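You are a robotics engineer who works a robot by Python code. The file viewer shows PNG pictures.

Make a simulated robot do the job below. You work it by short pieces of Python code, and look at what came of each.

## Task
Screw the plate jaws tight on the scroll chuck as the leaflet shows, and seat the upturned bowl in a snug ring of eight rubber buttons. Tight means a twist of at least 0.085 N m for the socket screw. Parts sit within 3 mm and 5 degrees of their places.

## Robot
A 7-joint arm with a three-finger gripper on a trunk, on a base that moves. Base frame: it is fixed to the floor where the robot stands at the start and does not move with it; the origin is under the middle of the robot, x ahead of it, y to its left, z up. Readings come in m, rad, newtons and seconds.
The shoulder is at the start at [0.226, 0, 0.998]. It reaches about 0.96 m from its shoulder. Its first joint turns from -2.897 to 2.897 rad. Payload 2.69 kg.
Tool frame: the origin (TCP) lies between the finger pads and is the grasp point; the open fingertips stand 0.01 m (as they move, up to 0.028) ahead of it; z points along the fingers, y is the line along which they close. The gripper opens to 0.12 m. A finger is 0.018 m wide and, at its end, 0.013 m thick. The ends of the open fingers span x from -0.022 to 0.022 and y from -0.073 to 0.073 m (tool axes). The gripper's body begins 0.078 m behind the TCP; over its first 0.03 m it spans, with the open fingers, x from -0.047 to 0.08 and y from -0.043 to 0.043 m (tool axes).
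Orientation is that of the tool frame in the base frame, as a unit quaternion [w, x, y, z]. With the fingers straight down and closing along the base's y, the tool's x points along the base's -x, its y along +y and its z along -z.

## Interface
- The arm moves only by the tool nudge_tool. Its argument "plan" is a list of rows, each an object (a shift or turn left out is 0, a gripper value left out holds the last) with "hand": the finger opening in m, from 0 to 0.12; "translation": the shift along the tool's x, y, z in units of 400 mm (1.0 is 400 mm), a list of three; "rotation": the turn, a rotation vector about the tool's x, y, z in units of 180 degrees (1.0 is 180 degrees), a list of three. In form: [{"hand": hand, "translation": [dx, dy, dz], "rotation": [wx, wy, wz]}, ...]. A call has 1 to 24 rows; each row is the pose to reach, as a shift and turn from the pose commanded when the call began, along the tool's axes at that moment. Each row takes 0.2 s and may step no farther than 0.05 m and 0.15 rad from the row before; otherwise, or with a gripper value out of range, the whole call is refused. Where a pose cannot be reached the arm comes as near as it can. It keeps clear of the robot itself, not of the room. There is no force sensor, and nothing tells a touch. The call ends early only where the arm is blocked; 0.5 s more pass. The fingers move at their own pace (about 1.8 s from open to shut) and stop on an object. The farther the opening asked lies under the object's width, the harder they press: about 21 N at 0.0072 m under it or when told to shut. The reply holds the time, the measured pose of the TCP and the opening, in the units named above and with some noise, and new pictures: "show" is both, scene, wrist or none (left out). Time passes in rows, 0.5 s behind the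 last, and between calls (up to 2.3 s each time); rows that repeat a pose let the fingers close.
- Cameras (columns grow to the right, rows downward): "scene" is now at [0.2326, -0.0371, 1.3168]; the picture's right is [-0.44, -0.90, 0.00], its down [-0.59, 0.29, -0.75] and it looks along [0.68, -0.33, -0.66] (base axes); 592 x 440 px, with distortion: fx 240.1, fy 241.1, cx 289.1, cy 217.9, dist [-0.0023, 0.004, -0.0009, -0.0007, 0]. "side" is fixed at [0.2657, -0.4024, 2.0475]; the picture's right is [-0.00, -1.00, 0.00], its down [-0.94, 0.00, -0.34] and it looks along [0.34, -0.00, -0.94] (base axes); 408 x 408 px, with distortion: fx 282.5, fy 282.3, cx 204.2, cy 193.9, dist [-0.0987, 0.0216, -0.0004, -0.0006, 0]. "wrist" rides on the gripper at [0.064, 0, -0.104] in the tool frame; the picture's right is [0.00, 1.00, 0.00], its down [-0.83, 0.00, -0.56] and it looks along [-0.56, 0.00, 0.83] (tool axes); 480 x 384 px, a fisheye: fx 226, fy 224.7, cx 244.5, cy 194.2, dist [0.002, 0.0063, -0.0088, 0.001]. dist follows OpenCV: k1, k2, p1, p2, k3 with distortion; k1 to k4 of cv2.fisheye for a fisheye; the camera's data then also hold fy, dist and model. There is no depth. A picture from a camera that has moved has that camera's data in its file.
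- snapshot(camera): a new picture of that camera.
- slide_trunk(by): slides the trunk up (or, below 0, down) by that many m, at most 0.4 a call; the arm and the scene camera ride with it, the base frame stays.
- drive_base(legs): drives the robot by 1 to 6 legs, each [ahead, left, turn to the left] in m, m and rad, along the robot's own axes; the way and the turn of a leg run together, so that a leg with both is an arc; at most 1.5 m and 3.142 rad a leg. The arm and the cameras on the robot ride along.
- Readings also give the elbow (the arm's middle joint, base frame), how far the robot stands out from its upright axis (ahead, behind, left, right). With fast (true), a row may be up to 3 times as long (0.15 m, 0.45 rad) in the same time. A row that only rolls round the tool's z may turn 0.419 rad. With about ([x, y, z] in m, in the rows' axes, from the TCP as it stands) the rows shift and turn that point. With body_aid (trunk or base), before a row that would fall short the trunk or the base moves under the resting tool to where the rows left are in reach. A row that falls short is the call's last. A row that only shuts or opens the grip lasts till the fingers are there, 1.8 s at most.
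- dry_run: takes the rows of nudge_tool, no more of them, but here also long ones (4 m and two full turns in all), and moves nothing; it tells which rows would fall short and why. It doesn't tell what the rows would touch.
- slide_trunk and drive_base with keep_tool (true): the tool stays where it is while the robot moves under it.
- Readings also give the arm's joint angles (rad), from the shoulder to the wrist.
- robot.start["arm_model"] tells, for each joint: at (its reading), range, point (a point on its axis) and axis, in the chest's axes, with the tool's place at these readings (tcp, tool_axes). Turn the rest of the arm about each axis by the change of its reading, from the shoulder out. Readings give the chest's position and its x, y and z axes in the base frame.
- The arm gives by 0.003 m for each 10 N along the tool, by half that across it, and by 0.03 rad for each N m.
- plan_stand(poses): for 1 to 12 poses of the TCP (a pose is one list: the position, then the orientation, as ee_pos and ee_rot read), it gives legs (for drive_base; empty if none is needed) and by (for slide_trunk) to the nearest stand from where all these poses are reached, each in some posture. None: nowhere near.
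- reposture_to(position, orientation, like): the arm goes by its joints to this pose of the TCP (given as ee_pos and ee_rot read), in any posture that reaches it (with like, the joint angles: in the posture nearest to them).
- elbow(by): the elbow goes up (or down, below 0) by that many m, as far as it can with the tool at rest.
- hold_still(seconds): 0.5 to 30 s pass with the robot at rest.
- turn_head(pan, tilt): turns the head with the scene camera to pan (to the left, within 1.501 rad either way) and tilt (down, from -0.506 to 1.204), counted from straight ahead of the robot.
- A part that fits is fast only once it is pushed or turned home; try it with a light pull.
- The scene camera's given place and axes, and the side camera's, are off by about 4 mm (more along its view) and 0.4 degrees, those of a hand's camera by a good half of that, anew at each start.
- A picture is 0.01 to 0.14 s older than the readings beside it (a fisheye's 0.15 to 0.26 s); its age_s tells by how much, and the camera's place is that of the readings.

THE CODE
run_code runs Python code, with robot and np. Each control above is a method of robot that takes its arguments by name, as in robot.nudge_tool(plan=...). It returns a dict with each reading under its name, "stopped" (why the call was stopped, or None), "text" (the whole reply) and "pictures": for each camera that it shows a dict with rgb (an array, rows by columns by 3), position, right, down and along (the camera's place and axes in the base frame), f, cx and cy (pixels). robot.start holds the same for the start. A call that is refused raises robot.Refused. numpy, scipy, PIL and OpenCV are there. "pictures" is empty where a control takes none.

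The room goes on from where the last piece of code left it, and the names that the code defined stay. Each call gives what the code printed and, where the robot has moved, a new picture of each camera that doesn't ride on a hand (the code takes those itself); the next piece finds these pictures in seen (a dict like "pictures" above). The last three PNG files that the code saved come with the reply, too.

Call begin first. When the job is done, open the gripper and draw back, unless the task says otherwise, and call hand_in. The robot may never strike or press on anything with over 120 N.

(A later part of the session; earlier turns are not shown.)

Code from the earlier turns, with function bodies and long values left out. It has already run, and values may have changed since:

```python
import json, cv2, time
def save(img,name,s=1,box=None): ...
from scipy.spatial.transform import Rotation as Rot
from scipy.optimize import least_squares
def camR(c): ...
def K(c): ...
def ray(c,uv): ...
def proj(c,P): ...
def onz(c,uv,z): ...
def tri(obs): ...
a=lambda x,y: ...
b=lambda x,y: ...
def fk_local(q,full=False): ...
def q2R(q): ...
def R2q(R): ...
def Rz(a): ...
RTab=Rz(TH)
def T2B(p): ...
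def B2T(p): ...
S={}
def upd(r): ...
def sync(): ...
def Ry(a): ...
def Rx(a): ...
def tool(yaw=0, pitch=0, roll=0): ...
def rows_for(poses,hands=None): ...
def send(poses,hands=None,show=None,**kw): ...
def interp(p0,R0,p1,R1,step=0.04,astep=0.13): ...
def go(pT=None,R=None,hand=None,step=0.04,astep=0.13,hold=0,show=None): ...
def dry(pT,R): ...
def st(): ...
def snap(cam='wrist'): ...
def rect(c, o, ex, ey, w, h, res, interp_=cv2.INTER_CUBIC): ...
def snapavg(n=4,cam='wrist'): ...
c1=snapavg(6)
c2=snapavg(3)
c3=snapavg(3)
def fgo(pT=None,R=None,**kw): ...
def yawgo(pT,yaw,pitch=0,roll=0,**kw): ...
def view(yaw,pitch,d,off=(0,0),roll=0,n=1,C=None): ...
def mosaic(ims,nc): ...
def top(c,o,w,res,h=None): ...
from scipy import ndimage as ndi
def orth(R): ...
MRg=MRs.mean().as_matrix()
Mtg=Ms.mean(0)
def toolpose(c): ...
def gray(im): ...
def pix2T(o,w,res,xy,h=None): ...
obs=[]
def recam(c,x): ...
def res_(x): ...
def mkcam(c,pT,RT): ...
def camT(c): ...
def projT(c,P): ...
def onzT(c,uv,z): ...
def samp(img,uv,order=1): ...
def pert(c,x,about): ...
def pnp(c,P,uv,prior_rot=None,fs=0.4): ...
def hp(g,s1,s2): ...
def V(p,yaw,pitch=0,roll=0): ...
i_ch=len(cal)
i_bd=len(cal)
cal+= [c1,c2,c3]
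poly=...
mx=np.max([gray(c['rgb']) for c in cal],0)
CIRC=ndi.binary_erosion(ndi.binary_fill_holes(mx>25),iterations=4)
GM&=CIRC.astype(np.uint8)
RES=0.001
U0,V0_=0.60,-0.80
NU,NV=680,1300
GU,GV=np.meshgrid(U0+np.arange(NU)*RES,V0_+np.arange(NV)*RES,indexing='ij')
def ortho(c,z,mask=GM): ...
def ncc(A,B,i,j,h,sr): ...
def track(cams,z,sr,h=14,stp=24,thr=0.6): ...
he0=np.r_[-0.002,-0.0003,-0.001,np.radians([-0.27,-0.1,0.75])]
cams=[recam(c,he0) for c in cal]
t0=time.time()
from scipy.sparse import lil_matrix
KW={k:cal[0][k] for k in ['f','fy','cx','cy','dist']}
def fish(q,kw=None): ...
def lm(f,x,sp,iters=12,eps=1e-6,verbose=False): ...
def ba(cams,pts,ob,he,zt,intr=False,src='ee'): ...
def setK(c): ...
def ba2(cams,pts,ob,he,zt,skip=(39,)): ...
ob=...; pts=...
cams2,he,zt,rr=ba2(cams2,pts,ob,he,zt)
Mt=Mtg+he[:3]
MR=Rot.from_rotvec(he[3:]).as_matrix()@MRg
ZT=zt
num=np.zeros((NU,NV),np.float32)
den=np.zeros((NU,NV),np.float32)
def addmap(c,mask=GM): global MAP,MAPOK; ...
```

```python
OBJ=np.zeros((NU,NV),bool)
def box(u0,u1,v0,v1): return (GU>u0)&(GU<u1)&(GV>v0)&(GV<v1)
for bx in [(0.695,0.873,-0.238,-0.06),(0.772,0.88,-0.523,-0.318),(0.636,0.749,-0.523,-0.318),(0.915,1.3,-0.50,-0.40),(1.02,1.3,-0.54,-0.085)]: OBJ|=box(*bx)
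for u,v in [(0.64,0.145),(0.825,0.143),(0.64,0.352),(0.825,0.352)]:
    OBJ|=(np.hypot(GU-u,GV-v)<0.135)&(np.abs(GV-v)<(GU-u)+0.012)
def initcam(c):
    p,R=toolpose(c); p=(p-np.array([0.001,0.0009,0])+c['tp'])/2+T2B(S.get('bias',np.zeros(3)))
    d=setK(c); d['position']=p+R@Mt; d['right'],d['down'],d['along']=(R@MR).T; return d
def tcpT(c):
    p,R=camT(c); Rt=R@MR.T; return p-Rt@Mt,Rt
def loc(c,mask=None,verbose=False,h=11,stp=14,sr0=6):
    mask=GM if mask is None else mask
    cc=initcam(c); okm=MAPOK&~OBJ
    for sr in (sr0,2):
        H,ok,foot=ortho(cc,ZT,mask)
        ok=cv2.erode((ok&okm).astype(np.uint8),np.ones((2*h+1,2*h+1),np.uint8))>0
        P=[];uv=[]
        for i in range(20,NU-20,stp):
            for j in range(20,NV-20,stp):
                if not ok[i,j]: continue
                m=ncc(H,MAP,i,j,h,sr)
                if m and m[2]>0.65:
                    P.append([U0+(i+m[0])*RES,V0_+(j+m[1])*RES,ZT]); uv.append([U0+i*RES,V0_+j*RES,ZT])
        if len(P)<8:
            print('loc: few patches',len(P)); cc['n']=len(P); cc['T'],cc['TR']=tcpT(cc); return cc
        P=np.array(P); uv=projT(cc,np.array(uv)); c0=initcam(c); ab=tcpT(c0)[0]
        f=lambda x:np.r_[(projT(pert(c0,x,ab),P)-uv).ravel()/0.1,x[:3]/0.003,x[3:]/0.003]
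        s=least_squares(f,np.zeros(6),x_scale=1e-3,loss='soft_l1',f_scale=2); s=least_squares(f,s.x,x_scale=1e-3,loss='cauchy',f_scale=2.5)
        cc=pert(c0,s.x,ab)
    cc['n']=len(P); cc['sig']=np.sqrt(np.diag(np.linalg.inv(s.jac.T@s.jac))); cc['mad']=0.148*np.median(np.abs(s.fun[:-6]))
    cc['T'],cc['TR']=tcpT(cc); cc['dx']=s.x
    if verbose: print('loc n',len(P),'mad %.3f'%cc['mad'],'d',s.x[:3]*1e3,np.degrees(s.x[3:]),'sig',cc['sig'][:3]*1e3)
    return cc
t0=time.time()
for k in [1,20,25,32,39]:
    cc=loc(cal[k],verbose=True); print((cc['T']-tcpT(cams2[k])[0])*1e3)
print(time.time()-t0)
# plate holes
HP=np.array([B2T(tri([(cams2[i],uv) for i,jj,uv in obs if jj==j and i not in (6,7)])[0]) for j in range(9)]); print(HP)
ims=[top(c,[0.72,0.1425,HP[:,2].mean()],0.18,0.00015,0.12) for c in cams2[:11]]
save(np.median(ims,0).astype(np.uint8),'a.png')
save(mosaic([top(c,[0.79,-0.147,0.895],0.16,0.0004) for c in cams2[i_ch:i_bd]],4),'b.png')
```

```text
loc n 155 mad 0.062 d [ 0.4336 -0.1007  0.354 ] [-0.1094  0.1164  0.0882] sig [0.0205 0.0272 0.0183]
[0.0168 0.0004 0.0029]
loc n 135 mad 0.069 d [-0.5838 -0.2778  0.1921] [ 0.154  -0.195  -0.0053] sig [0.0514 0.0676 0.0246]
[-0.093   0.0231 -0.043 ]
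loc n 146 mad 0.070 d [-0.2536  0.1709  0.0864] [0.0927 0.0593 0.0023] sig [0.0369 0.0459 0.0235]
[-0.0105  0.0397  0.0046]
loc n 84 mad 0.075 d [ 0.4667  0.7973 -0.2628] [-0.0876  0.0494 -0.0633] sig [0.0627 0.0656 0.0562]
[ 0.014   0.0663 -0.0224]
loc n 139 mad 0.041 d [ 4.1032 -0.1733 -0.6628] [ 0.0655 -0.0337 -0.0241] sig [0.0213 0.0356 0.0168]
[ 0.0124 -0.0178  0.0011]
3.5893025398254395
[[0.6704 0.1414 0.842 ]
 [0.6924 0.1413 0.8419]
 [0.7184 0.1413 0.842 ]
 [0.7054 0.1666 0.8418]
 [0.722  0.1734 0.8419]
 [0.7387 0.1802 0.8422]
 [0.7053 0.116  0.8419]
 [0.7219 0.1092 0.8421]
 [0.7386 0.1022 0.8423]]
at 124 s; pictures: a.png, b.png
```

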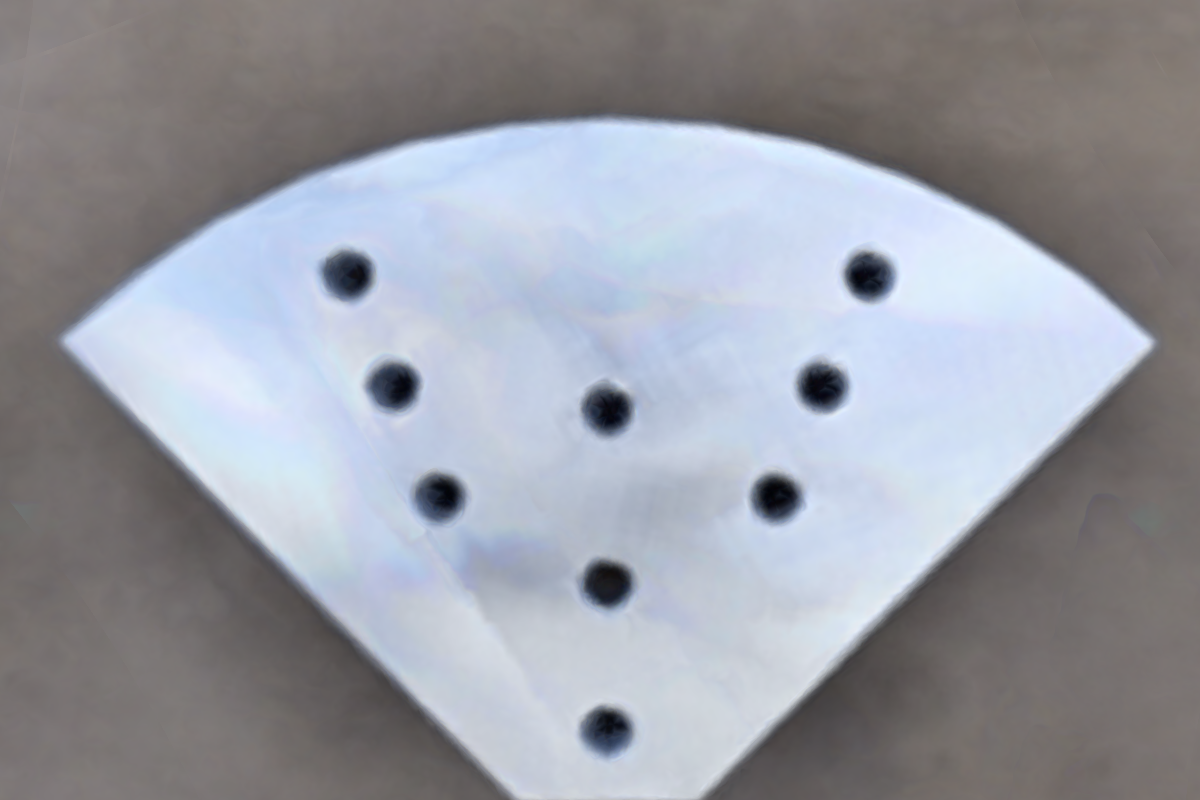

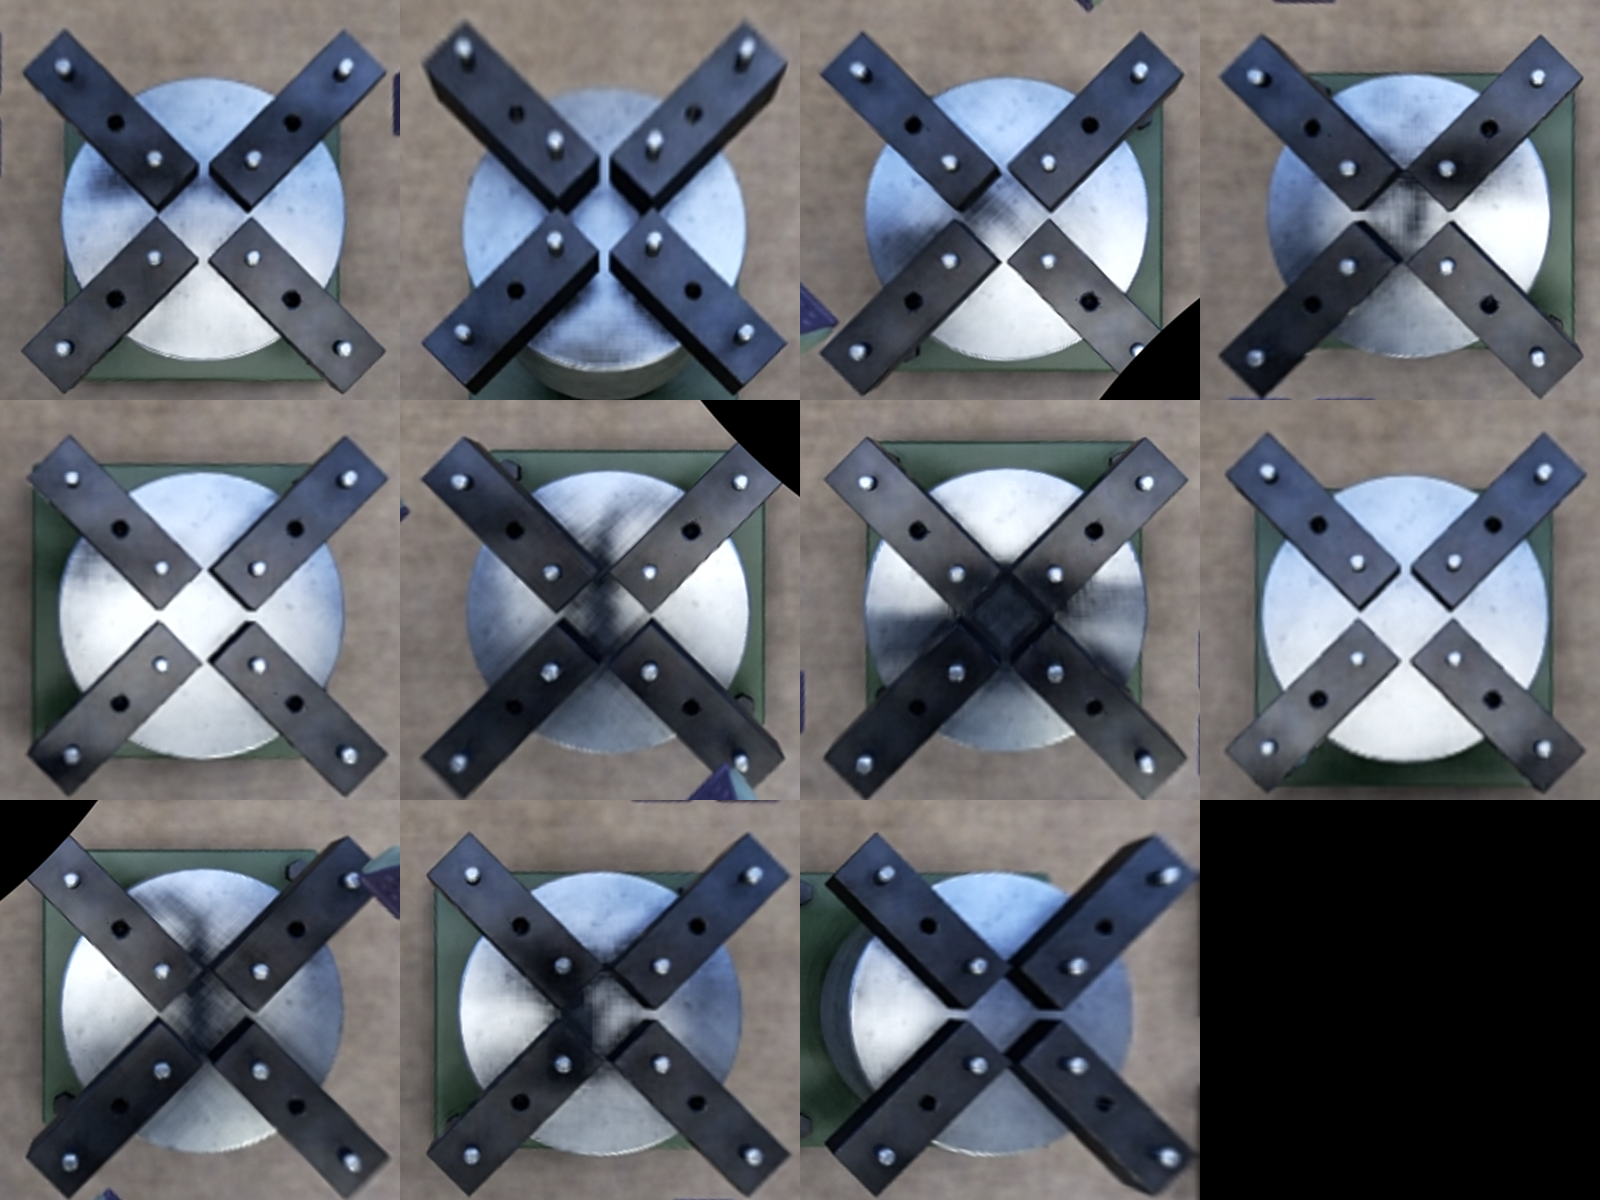

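```python
def blob(c,P,r,sign=-1,search=0.003,res=0.00015,chan=None):
    # disc of radius r on the level plane through P; returns centre in table frame, score
    w=2*(search+r*1.8); im=top(c,P,w,res).astype(np.float32); g=im.mean(2) if chan is None else im@np.array(chan,np.float32)
    n=int(r*1.6/res); Y,X=np.mgrid[-n:n+1,-n:n+1]*res; rr=np.hypot(X,Y)
    t=(sign*(1/(1+np.exp((rr-r)/0.0003)))).astype(np.float32); m=(rr<r*1.6).astype(np.float32); t=(t-(t*m).sum()/m.sum())*m
    s=cv2.matchTemplate(g,t,cv2.TM_CCORR); k=np.unravel_index(s.argmax(),s.shape); d=[0,0]
    if 0<k[0]<s.shape[0]-1 and 0<k[1]<s.shape[1]-1:
        q=s[k[0]-1:k[0]+2,k[1]-1:k[1]+2].astype(float); d=[(q[0,1]-q[2,1])/2/(q[0,1]+q[2,1]-2*q[1,1]),(q[1,0]-q[1,2])/2/(q[1,0]+q[1,2]-2*q[1,1])]
    return pix2T(P,w,res,(k[1]+n+d[1],k[0]+n+d[0])),s.max()/np.abs(t).sum()
def visible(c,P,mask=GM):
    u,v=projT(c,P); return 0<=u<479 and 0<=v<383 and mask[int(v),int(u)]>0
def mtri(cs,P,r,sign=-1,search=0.003,chan=None,maxang=40,verbose=False):
    P=np.array(P,float)
    for it in range(3):
        o=[]
        for c in cs:
            d=camT(c)[0]-P
            if visible(c,P) and np.degrees(np.arccos(d[2]/np.linalg.norm(d)))<maxang and np.linalg.norm(d)<0.3:
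                Q,sc_=blob(c,P,r,sign,search if it==0 else 0.0015,chan=chan); o.append((c,projT(c,Q)))
        s=least_squares(lambda x:np.concatenate([projT(c,x)-uv for c,uv in o]),P,x_scale=1e-3,loss='cauchy',f_scale=0.25); P=s.x
    if verbose: print(P,len(o),'mad',1.48*np.median(np.abs(s.fun)))
    return P
cch=cams2[i_ch:i_bd]
TH4=[mtri(cch,[0.7846+0.034*a_,-0.1495+0.034*b_,0.9],0.003,verbose=True) for a_,b_ in [(1,1),(-1,1),(-1,-1),(1,-1)]]
TH4=np.array(TH4); CC=TH4.mean(0); print(CC,np.linalg.norm(TH4-CC,axis=1),np.degrees(np.arctan2(*(TH4-CC)[:,1::-1].T)))
for k in range(4):
    e=(TH4[k]-CC)/np.linalg.norm(TH4[k]-CC)
    for rr_ in (0.026,0.074):
        P=mtri(cch,CC+e*rr_+[0,0,0.005],0.0025,+1); print((P-CC)*1e3,np.hypot(*(P-CC)[:2]))
save(np.median([top(c,CC,0.16,0.00015) for c in cch],0).astype(np.uint8),'a.png')
c=cch[1]; uv=projT(c,CC); save(c['rgb'][::-1,::-1],'b.png',7,(140,190,340,340))
```

```text
[ 0.8181 -0.1151  0.9004] 10 mad 0.4195961397289204
[ 0.7502 -0.115   0.9004] 11 mad 0.17280184598093684
[ 0.7499 -0.1829  0.9005] 10 mad 0.24318732476085017
[ 0.8179 -0.183   0.9003] 9 mad 0.4098750344061324
[ 0.784  -0.149   0.9004] [0.0481 0.048  0.0481 0.0481] [  44.9215  134.8675 -135.1501  -45.1134]
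[18.3986 18.3215  4.886 ] 0.025965032937236423
[52.5742 52.4217  5.0969] 0.07424338193329975
[-18.3451  18.4      5.1302] 0.025982700538283793
[-52.1183  52.4645   4.7898] 0.07395160892154619
[-18.5024 -18.3357   5.1436] 0.02604875455418236
[-52.5088 -52.3962   5.0707] 0.07417901829393216
[ 18.2996 -18.4345   5.1404] 0.02597513754962295
[ 52.2193 -52.5223   5.2764] 0.07406382635517936
at 124 s; pictures: a.png, b.png
```

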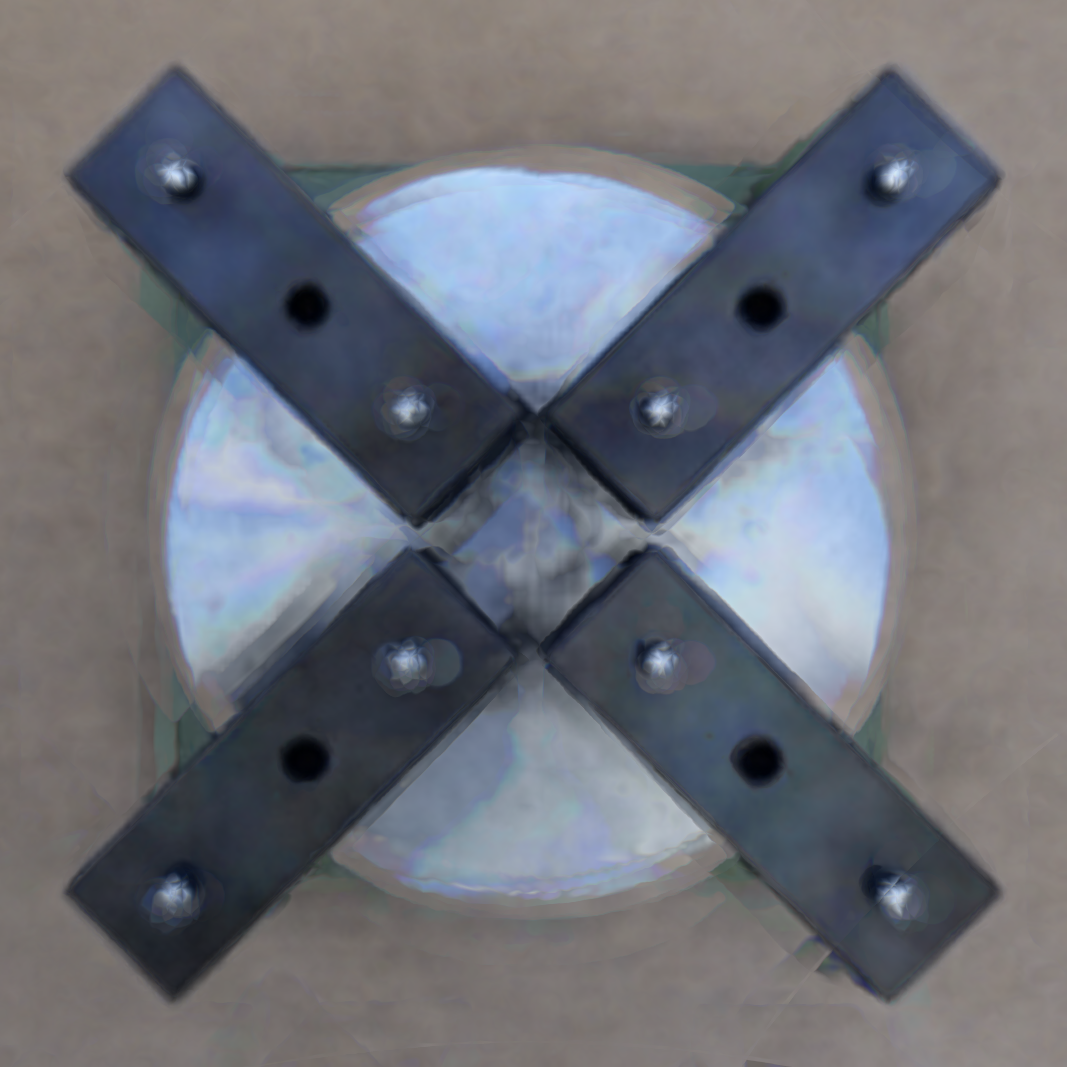

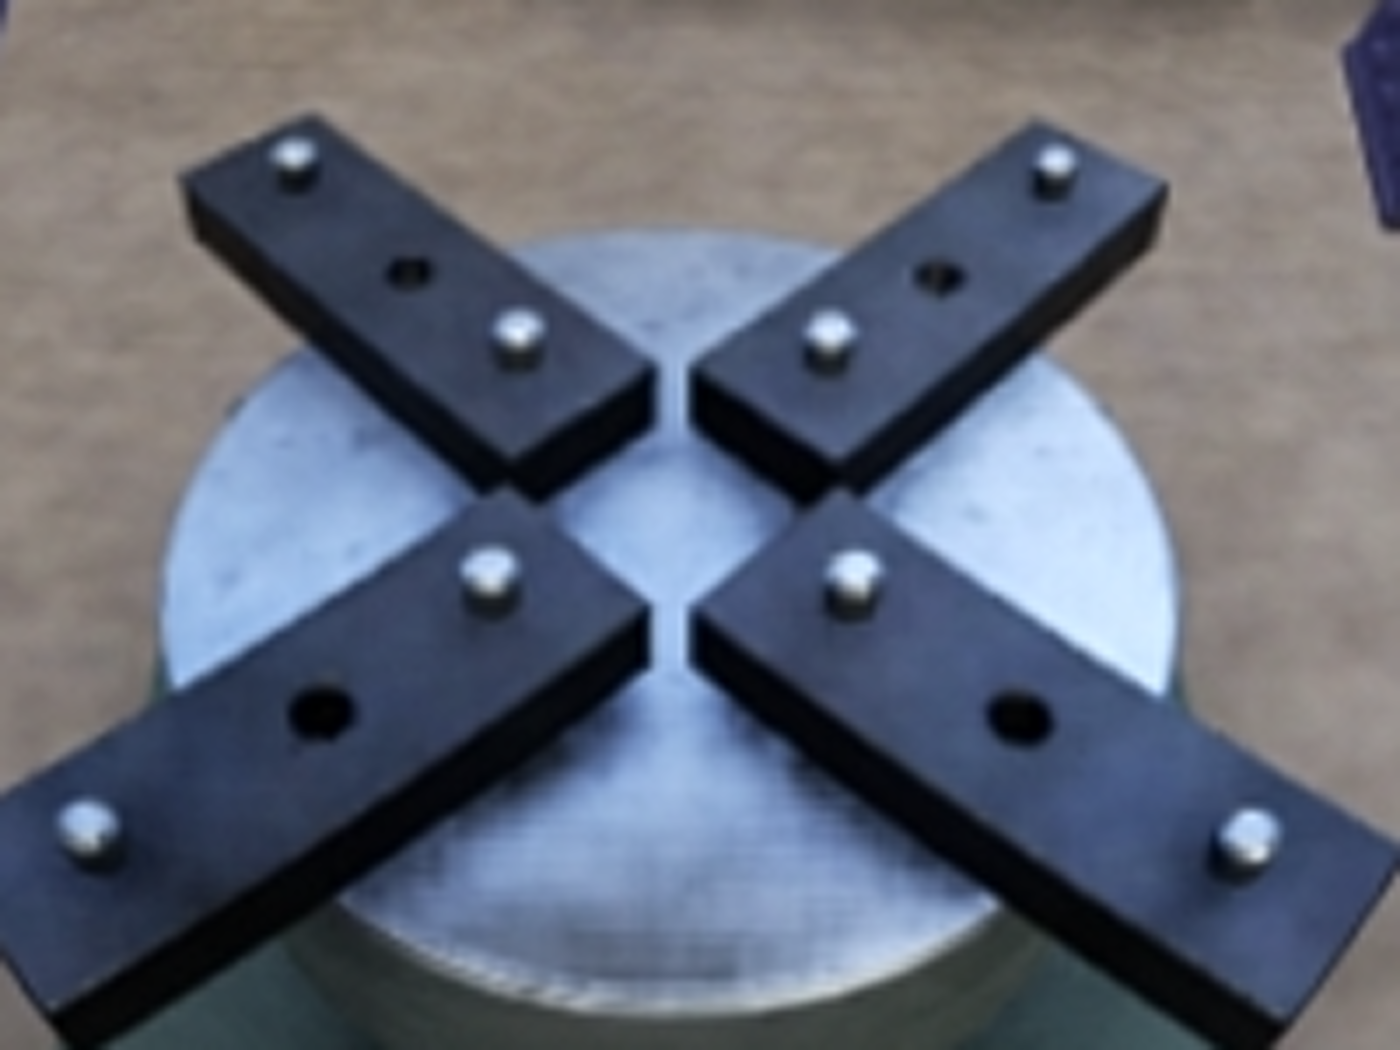

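```python
CHA=np.radians(44.88)
fgo([0.85,0.0,1.0],tool(0,0),hold=2)
def grip(w,hold=1):
    ps=[(S['cp'],S['cR'])]*hold
    r=send(ps,[w]*hold); return r
fing={}
for w in [0.12,0.11,0.102,0.06,0.03,0.018,0.010,0.0]:
    grip(w,3); fing[w]=snapavg(3); print(w,S['w'],S['r']['t'])
save(mosaic([cv2.resize(fing[w]['rgb'][::-1,::-1][80:270,40:440],None,fx=2,fy=2,interpolation=cv2.INTER_CUBIC) for w in fing],2),'a.png')
```

```text
0.12 0.1201 127.5
0.11 0.11 128.5
0.102 0.1021 129.5
0.06 0.0595 130.9
0.03 0.0297 132.1
0.018 0.0175 133.1
0.01 0.0091 134.1
0.0 0.0001 135.3
at 135 s; pictures: scene, side, a.png
```

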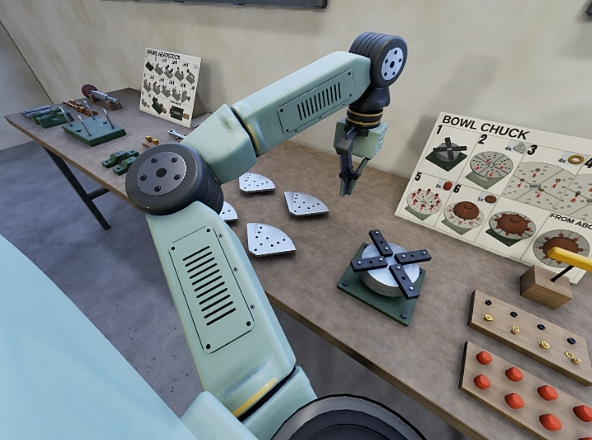

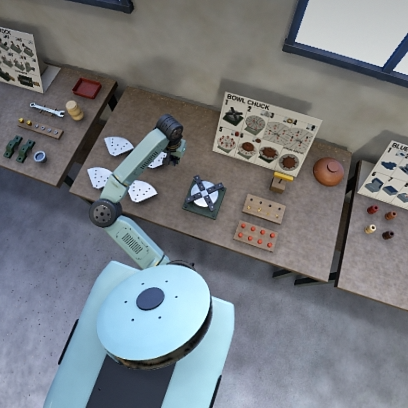

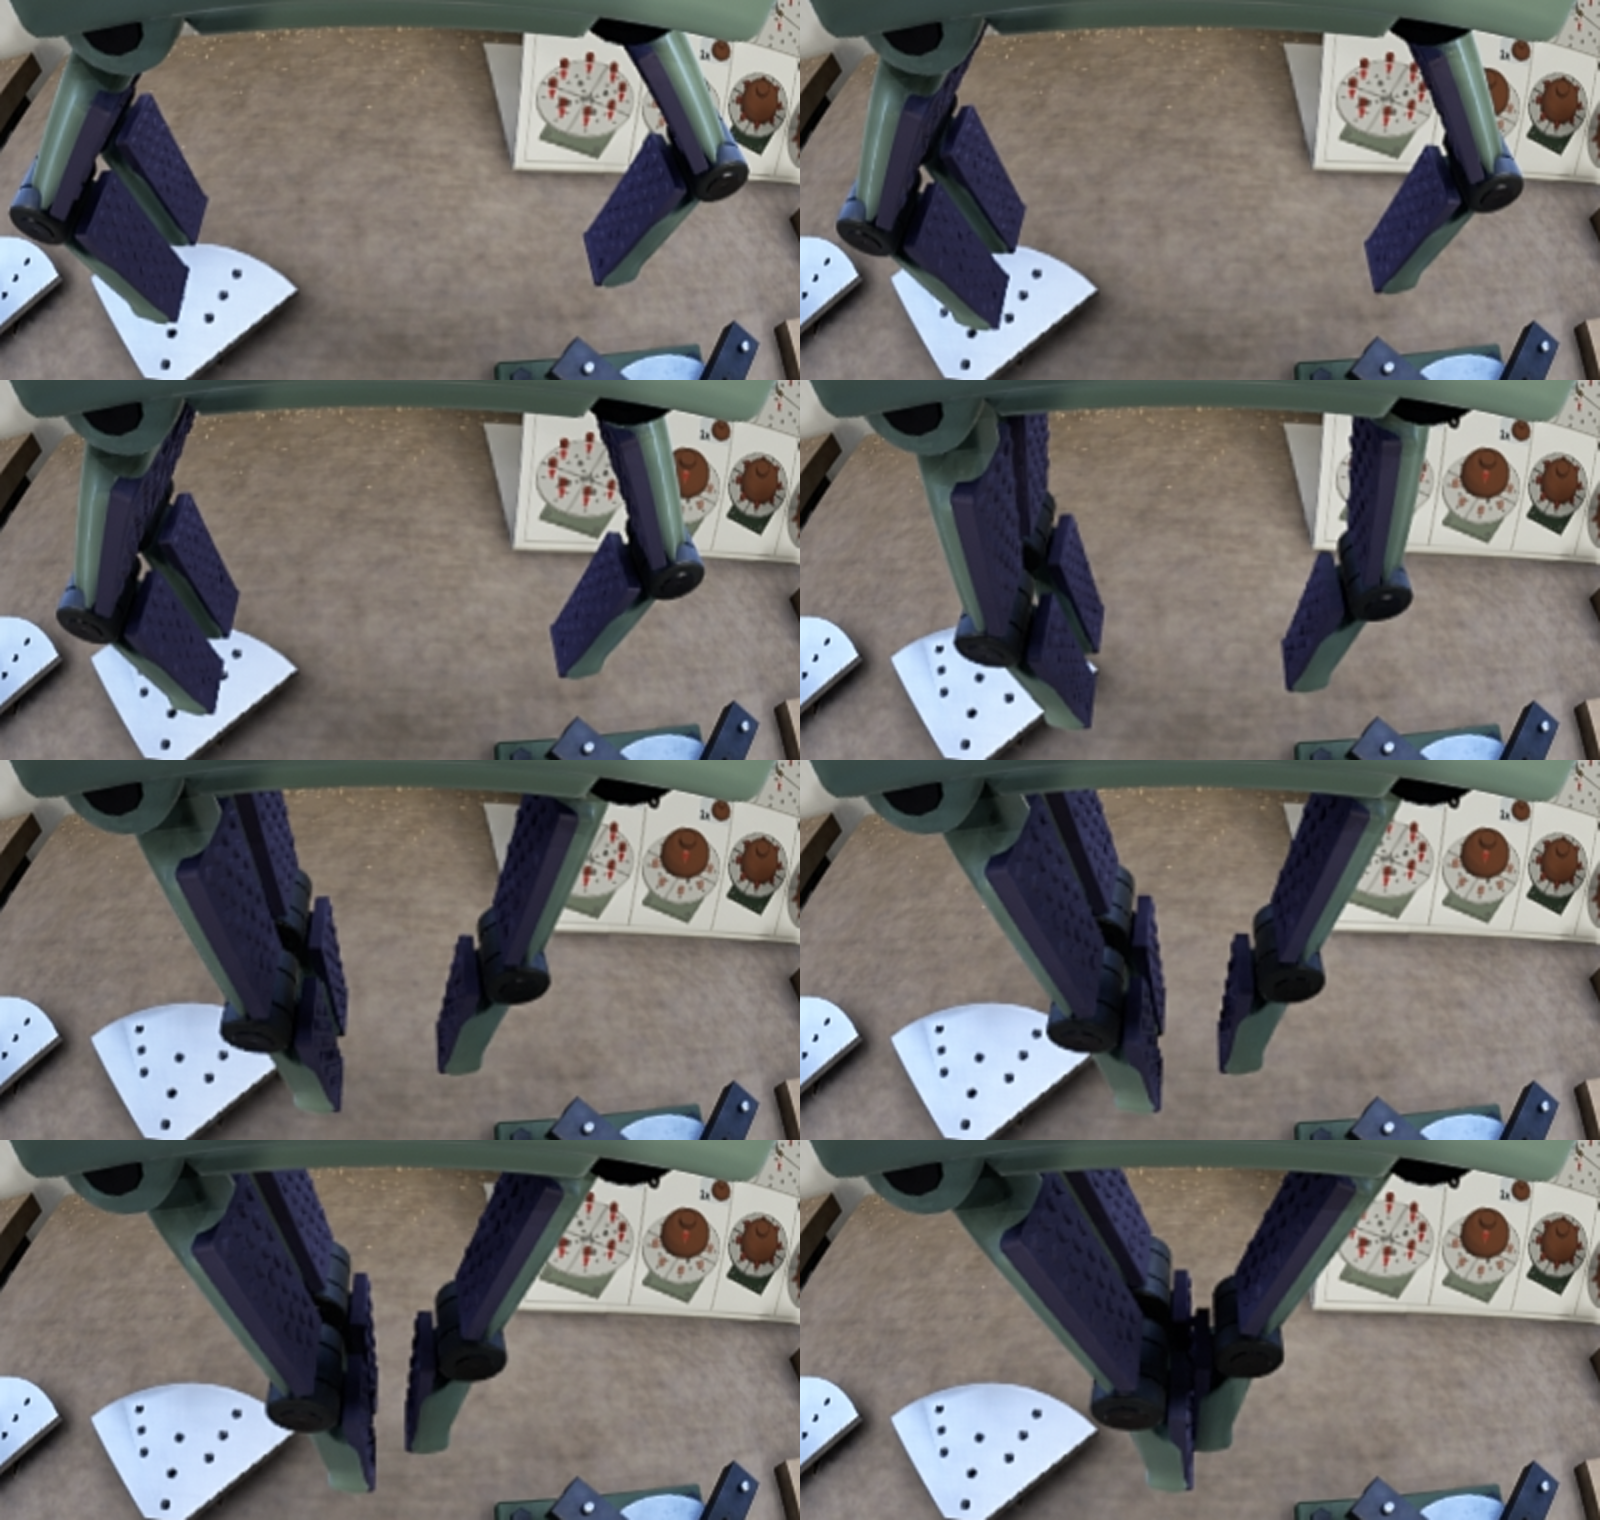

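```python
def projTool(P): return fish((np.array(P,float)-Mt)@MR)
def rayTool(uv):
    c=dict(KW); c['model']='fisheye'; c['right'],c['down'],c['along']=MR.T; return ray(c,uv)
def rectTool(img,o,ex,ey,w,h,res,grid=0.005):
    nx,ny=int(round(w/res)),int(round(h/res))
    X,Y=np.meshgrid((np.arange(nx)-(nx-1)/2)*res,(np.arange(ny)-(ny-1)/2)*res)
    P=np.array(o)+X[...,None]*np.array(ex)+Y[...,None]*np.array(ey)
    uv=projTool(P).astype(np.float32); im=cv2.remap(img,uv[...,0],uv[...,1],cv2.INTER_CUBIC)
    return ticks(im,np.dot(o,ex),np.dot(o,ey),res,grid,np.sum(ex),np.sum(ey)) if grid else im
def ticks(im,ox,oy,res,grid,sx=1,sy=1):
    im=np.ascontiguousarray(im); ny,nx=im.shape[:2]; ov=im.copy()
    for k in range(int(np.ceil((ox-nx/2*res)/grid)),int(np.floor((ox+nx/2*res)/grid))+1):
        x=int(round((k*grid-ox)/res+(nx-1)/2)); cv2.line(ov,(x,0),(x,ny),(0,255,0),1); cv2.putText(im,'%g'%round(k*grid*1e3*sx),(x+2,12),0,0.4,(255,255,0),1)
    for k in range(int(np.ceil((oy-ny/2*res)/grid)),int(np.floor((oy+ny/2*res)/grid))+1):
        y=int(round((k*grid-oy)/res+(ny-1)/2)); cv2.line(ov,(0,y),(nx,y),(0,255,0),1); cv2.putText(im,'%g'%round(k*grid*1e3*sy),(2,y-2),0,0.4,(255,255,0),1)
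    return cv2.addWeighted(im,0.75,ov,0.25,0)
def gam(im,g=0.55): return (255*(im/255.)**g).astype(np.uint8)
ims=[]
for w in [0.12,0.102,0.06]:
    for sgn in (1,-1):
        ims.append(rectTool(gam(fing[w]['rgb']),[0,sgn*fing[w]['w']/2,0.005],[1,0,0],[0,0,1],0.06,0.07,0.00013))
save(mosaic(ims[0::2]+ims[1::2],3),'a.png')
ims=[]
for x,sgn in [(0.022,1),(0.009,-1)]:
    for w in [0.06,0.03,0.010,0.0]:
        ims.append(rectTool(gam(fing[w]['rgb']),[x,sgn*(fing[w]['w']/2+0.005),0.012],[0,1,0],[0,0,1],0.04,0.05,0.0001))
save(mosaic(ims,4),'b.png')
```

```text
at 135 s; pictures: a.png, b.png
```

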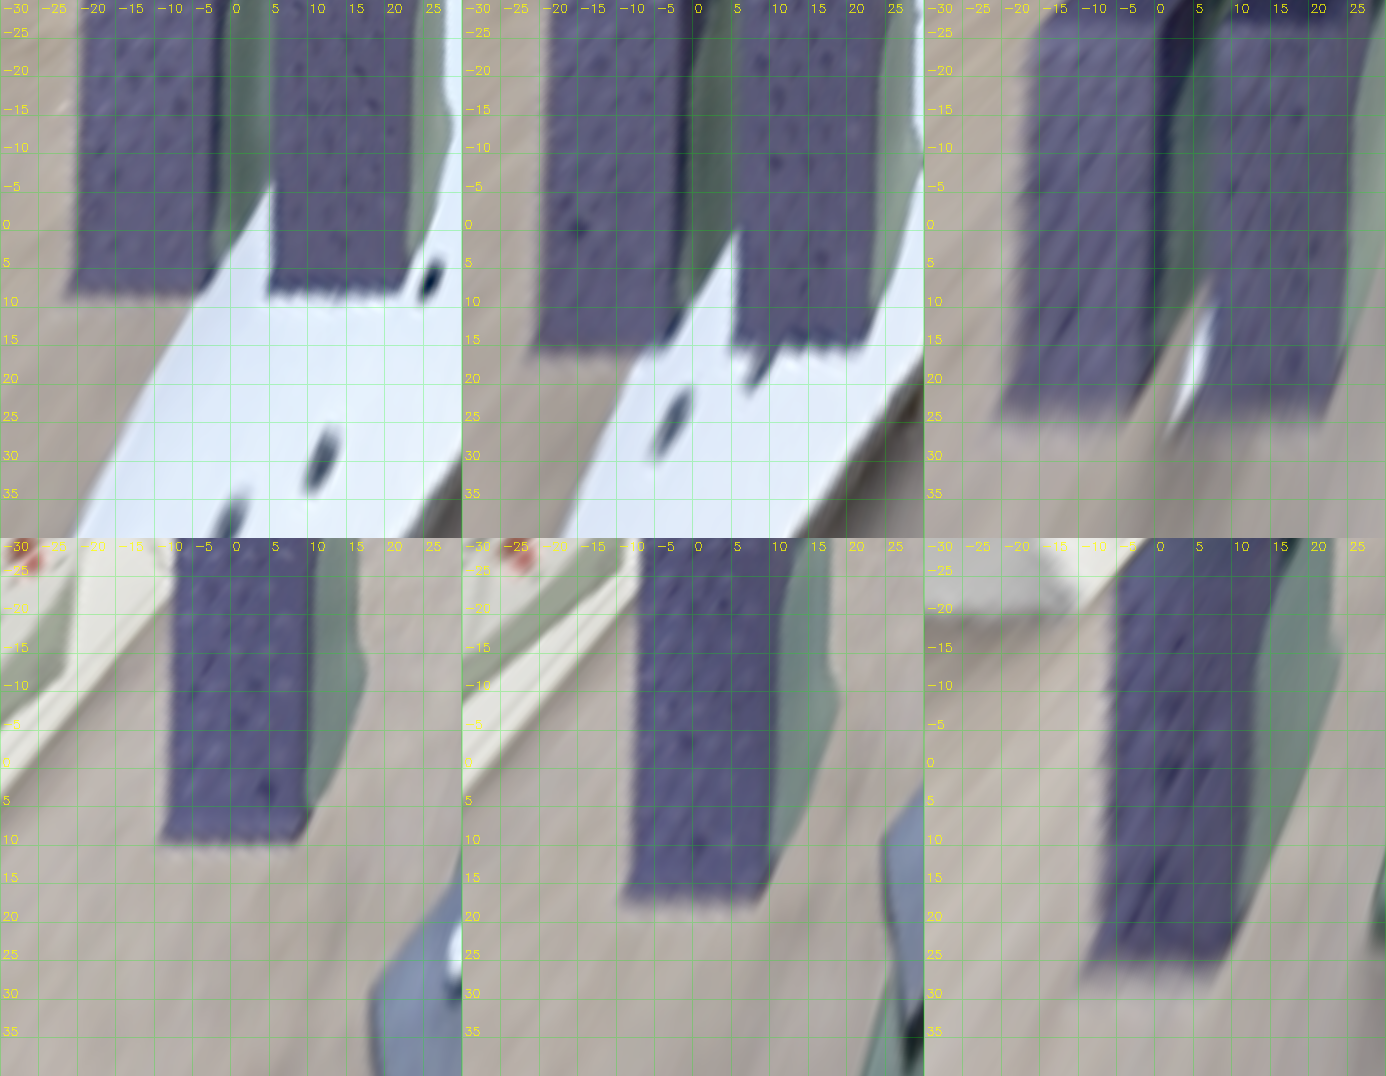

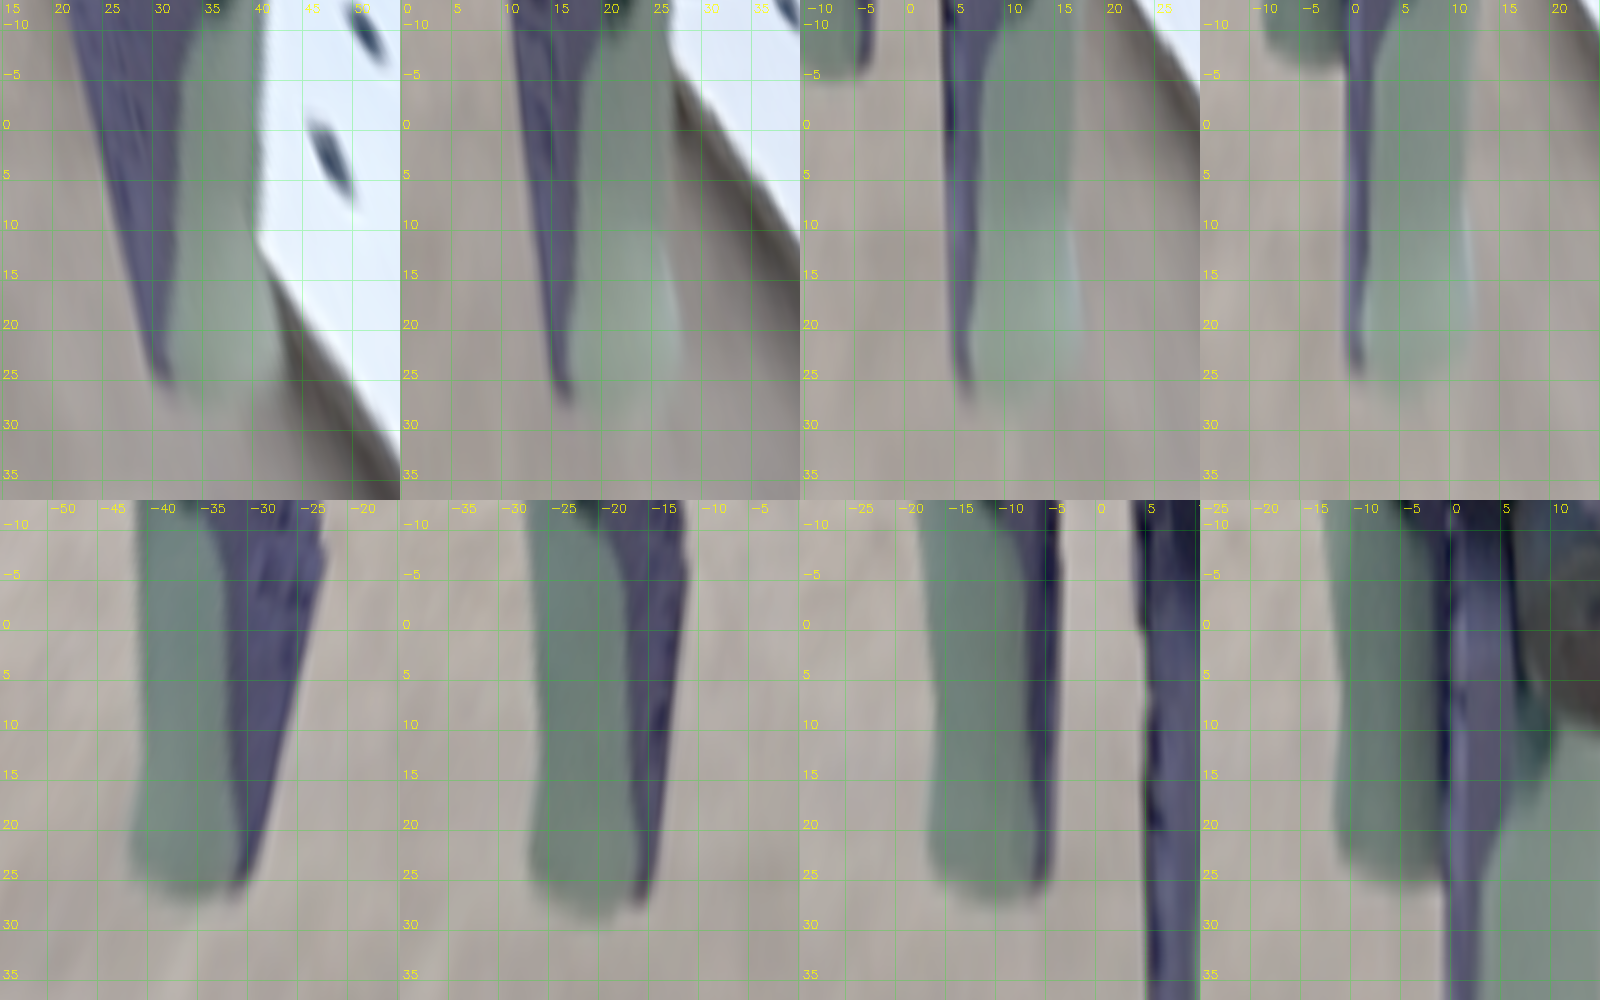

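```python
def tipz(w): return 0.028-(0.0604-np.sqrt(0.0604**2-(w/2-0.017)**2))
# plate frame: origin at chuck axis on the plate's top face, x outward, z up
PH=np.array([[0.026,0],[0.048,0],[0.074,0]]+[[r*np.cos(s*np.pi/8),r*np.sin(s*np.pi/8)] for s in (1,-1) for r in (0.066,0.084,0.102)])
PD=dict(R=0.118,flat=0.016,gap=0.0015,rh=0.0035)
def plate_edges():
    P=[];N=[];kind=[]
    for h in PH:
        for a_ in np.arange(20)*np.pi/10:
            n=np.array([np.cos(a_),np.sin(a_)]); P.append(h+n*PD['rh']); N.append(-n); kind.append(0)
    for a_ in np.radians(np.linspace(-42,42,60)):
        n=np.array([np.cos(a_),np.sin(a_)]); P.append(n*PD['R']); N.append(n); kind.append(1)
    for s in (1,-1):
        e=np.array([1,s])/2**.5; n=np.array([-1,s])/2**.5
        for t in np.linspace(0.026,0.113,40): P.append(e*t-n*PD['gap']); N.append(n); kind.append(2)
    for t in np.linspace(-0.011,0.011,10): P.append([PD['flat'],t]); N.append([-1,0]); kind.append(3)
    return np.c_[P,np.zeros(len(P))],np.c_[N,np.zeros(len(N))],np.array(kind)
def edgefind(g,uv,nn,L=2.5,sign=1,mask=None):
    # along image normal nn (bright -> dark if sign=1); returns offsets (px) and strengths
    t=np.arange(-L-1,L+1.01,0.25); Q=uv[:,None,:]+t[None,:,None]*nn[:,None,:]
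    pr=ndi.map_coordinates(g,[Q[...,1],Q[...,0]],order=3,prefilter=False,mode='nearest')
    d=sign*(pr[:,:-4]-pr[:,4:]); tt=t[2:-2]
    if sign==0: d=np.abs(pr[:,:-4]-pr[:,4:])
    k=np.clip(d.argmax(1),1,len(tt)-2); i=np.arange(len(k)); a_,b_,c_=d[i,k-1],d[i,k],d[i,k+1]
    off=tt[k]+0.25*np.clip((a_-c_)/(2*(a_+c_-2*b_)-1e-9),-1,1)
    ok=np.abs(off)<L
    if mask is not None: ok&=ndi.map_coordinates(mask,[uv[:,1],uv[:,0]],order=0,mode='constant')>0
    return off,b_*ok
def imnormals(pf,P,N,up):
    uv=pf(P); T=np.cross(up,N); t=pf(P+T*1e-4)-uv; nn=np.c_[t[:,1],-t[:,0]]; nn/=np.linalg.norm(nn,axis=1)[:,None]
    n2=pf(P+N*1e-4)-uv; sg=(nn*n2).sum(1); return uv,nn*np.sign(sg)[:,None],np.abs(sg)*1e4
def fitplate(img,pf,campos,p,R,dof=6,mask=GM,coarse=0.0,verbose=False):
    g=ndi.spline_filter(gray(img),3); P,N,kind=plate_edges(); ab=np.array([0.067,0,0])
    def app(x,p,R):
        xx=np.zeros(6); xx[list(dofs)]=x; dR=Rot.from_rotvec(xx[3:]).as_matrix(); return p+R@(ab-dR@ab+xx[:3]),R@dR
    dofs={6:range(6),3:(0,1,5),4:(0,1,2,5)}[dof]
    if coarse:
        d=ndi.gaussian_filter(gray(img),7)-ndi.gaussian_filter(gray(img),2); H=np.c_[PH,np.zeros(9)]; best=None
        for an in np.radians(np.arange(-4,4.1,1)):
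            Hr=(H-ab)@Rz(an).T+ab; gr=np.arange(-coarse,coarse+1e-6,0.0007); D=np.array([[x,y,0] for x in gr for y in gr])
            s_=samp(d,pf(((Hr[None]+D[:,None])@R.T+p).reshape(-1,3))).reshape(-1,9); s_=np.minimum(s_,40).sum(1); k=s_.argmax()
            if best is None or s_[k]>best[0]: best=(s_[k],an,D[k])
        dR=Rz(best[1]); p,R=p+R@(ab-dR@ab+best[2]),R@dR
    for L in (3,2,1.2,1.2):
        W=P@R.T+p; NW=N@R.T; uv,nn,sc_=imnormals(pf,W,NW,R[:,2])
        off,stg=edgefind(g,uv,nn,L,1,mask)
        facing=((campos-W)*NW).sum(1)/np.linalg.norm(campos-W,axis=1)
        use=(stg>10)&(facing<0.06); tgt=uv+off[:,None]*nn
        def f(x):
            p2,R2=app(x,p,R); return ((pf(P[use]@R2.T+p2)-tgt[use])*nn[use]).sum(1)
        s=least_squares(f,np.zeros(len(dofs)),x_scale=1e-3,loss='cauchy',f_scale=0.3); p,R=app(s.x,p,R)
    if verbose: print('n',use.sum(),'mad %.3f'%(1.48*np.median(np.abs(s.fun))),'bias mm',[round(float(np.median(-s.fun[kind[use]==k]/sc_[use][kind[use]==k])*1e3),2) if (kind[use]==k).any() else None for k in range(4)])
    return p,R
def fitplateT(c,p,R,**kw): return fitplate(c['rgb'],lambda P:projT(c,P),camT(c)[0],np.array(p,float),R,**kw)
def eul(R): return np.degrees(Rot.from_matrix(R).as_euler('xyz'))
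for c in cams2[:11]:
    p,R=fitplateT(c,[0.6444,0.1414,0.842],np.eye(3),verbose=True); print(p+R@[0.048,0,0],eul(R))
```

```text
n 197 mad 0.155 bias mm [0.04, -0.01, 0.0, None]
[0.6921 0.1413 0.843 ] [ 0.0181  0.5274 -0.0792]
n 243 mad 0.220 bias mm [-0.08, -0.01, -0.03, 0.69]
[0.6922 0.1413 0.8422] [ 0.229   0.2445 -0.0025]
n 253 mad 0.208 bias mm [-0.05, -0.03, 0.01, 0.33]
[0.6923 0.1414 0.8425] [-0.1924  1.5084 -0.0345]
n 248 mad 0.172 bias mm [-0.01, -0.02, -0.01, 0.63]
[0.6922 0.1412 0.8424] [ 0.4367  0.6325 -0.108 ]
n 254 mad 0.305 bias mm [-0.1, -0.07, 0.03, 0.54]
[0.6921 0.1411 0.8421] [ 0.4602  0.8958 -0.2338]
n 213 mad 0.239 bias mm [-0.02, -0.12, 0.02, 0.46]
[0.6922 0.1412 0.8424] [ 0.0512  0.5761 -0.0554]
n 213 mad 0.246 bias mm [-0.17, -0.07, 0.04, 0.25]
[0.692  0.1411 0.8422] [-0.006   0.8677 -0.0159]
n 231 mad 0.255 bias mm [-0.06, -0.02, 0.02, 0.19]
[0.6922 0.1411 0.8425] [ 0.2289  1.2155 -0.1504]
n 257 mad 0.172 bias mm [0.04, -0.04, -0.01, 0.57]
[0.6925 0.1411 0.8438] [ 0.1201  2.0576 -0.0688]
n 252 mad 0.187 bias mm [-0.01, -0.04, -0.0, 0.66]
[0.6924 0.1413 0.8425] [-0.3646  0.896  -0.0196]
n 249 mad 0.178 bias mm [-0.05, -0.01, -0.0, 0.64]
[0.6925 0.1414 0.8421] [-0.3021  0.4333 -0.1058]
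at 135 s; pictures: none, as the robot has not moved
```

```python
def tune(cs,p,an):
    x=np.r_[p,an,PD['R'],PD['flat'],PD['gap'],PD['rh']]
    def setm(x):
        PD.update(R=x[4],flat=x[5],gap=x[6],rh=x[7]); P,N,k=plate_edges(); R=Rz(x[3]); return P@R.T+x[:3],N@R.T
    gs=[ndi.spline_filter(gray(c['rgb']),3) for c in cs]
    for it in range(3):
        W,NW=setm(x); D=[]
        for c,g in zip(cs,gs):
            uv,nn,_=imnormals(lambda P:projT(c,P),W,NW,np.array([0,0,1.])); off,stg=edgefind(g,uv,nn,1.5,1,GM); cp=camT(c)[0]
            use=(stg>10)&(((cp-W)*NW).sum(1)/np.linalg.norm(cp-W,axis=1)<0.06); D.append((use,(uv+off[:,None]*nn)[use],nn[use]))
        def f(x):
            W,_=setm(x); return np.concatenate([((projT(c,W[u])-t)*n).sum(1) for c,(u,t,n) in zip(cs,D)])
        s=least_squares(f,x,x_scale=1e-3,loss='cauchy',f_scale=0.3); x=s.x
    setm(x); print(x*1e3,1.48*np.median(np.abs(s.fun))); return x
xp=tune(cams2[:11],[0.6444,0.1414,0.842],0)
for c in cams2[:11]:
    p,R=fitplateT(c,xp[:3],np.eye(3)); print(p+R@[0.048,0,0],eul(R))
# side view of a plate and its block
c=cams2[14]; save(c['rgb'][::-1,::-1],'a.png',4,(40,100,440,384))
c=cams2[16]; save(c['rgb'][::-1,::-1],'b.png',8,(100,180,260,280))
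grip(0.12,2)
r=upd(robot.drive_base(legs=[[0.02,0.28,0]])); sync(); print(r['text'])
```

```text
[644.359  141.3779 842.4779  -2.2418 117.6526  15.1649   1.4296   3.5989] 0.24572002017543687
[0.6922 0.1413 0.8431] [-0.0754  0.2282 -0.1231]
[0.6923 0.1414 0.8423] [ 0.0717 -0.1088 -0.042 ]
[0.6923 0.1414 0.8425] [-0.3128  0.2699 -0.0241]
[0.6922 0.1412 0.8425] [ 0.1147  0.0473 -0.1412]
[0.6923 0.1412 0.8424] [ 0.0866  0.2147 -0.1456]
[0.6923 0.1413 0.8425] [ 0.0155  0.0996 -0.1662]
[0.6923 0.1411 0.8424] [-0.0586  0.348  -0.0187]
[0.6924 0.1412 0.8425] [ 0.154   0.2422 -0.1653]
[0.6925 0.1411 0.8436] [-0.0328  1.114  -0.0885]
[0.6925 0.1412 0.8427] [-0.0264  0.238  -0.0576]
[0.6926 0.1413 0.8421] [-0.0993 -0.1336 -0.08  ]
t: 140.4
ee_pos: [0.9084, -0.0331, 1.0016]
ee_rot: [0.001, 0.171, 0.985, 0.002]
gripper_width: 0.1197
joint angles: [-1.271, 1.895, 1.236, 1.635, 1.213, 1.866, 2.677]
elbow: [0.6483, 0.1904, 1.1231]
trunk travel left (down, up): [-0.572, 0.041]
robot x, y, heading: [0.2097, 0.0135, -0.333]
stands out: [0.725, 0.306, 0.383, 0.306]
chest position: [0.3254, -0.0282, 0.9952]
chest axes: [[0.9446, -0.3281, 0.0001], [0.3281, 0.9446, 0.0002], [-0.0002, -0.0002, 1.0]]
head pan, tilt: [0.599, 0.75]
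at 140 s; pictures: scene, side, a.png, b.png
```

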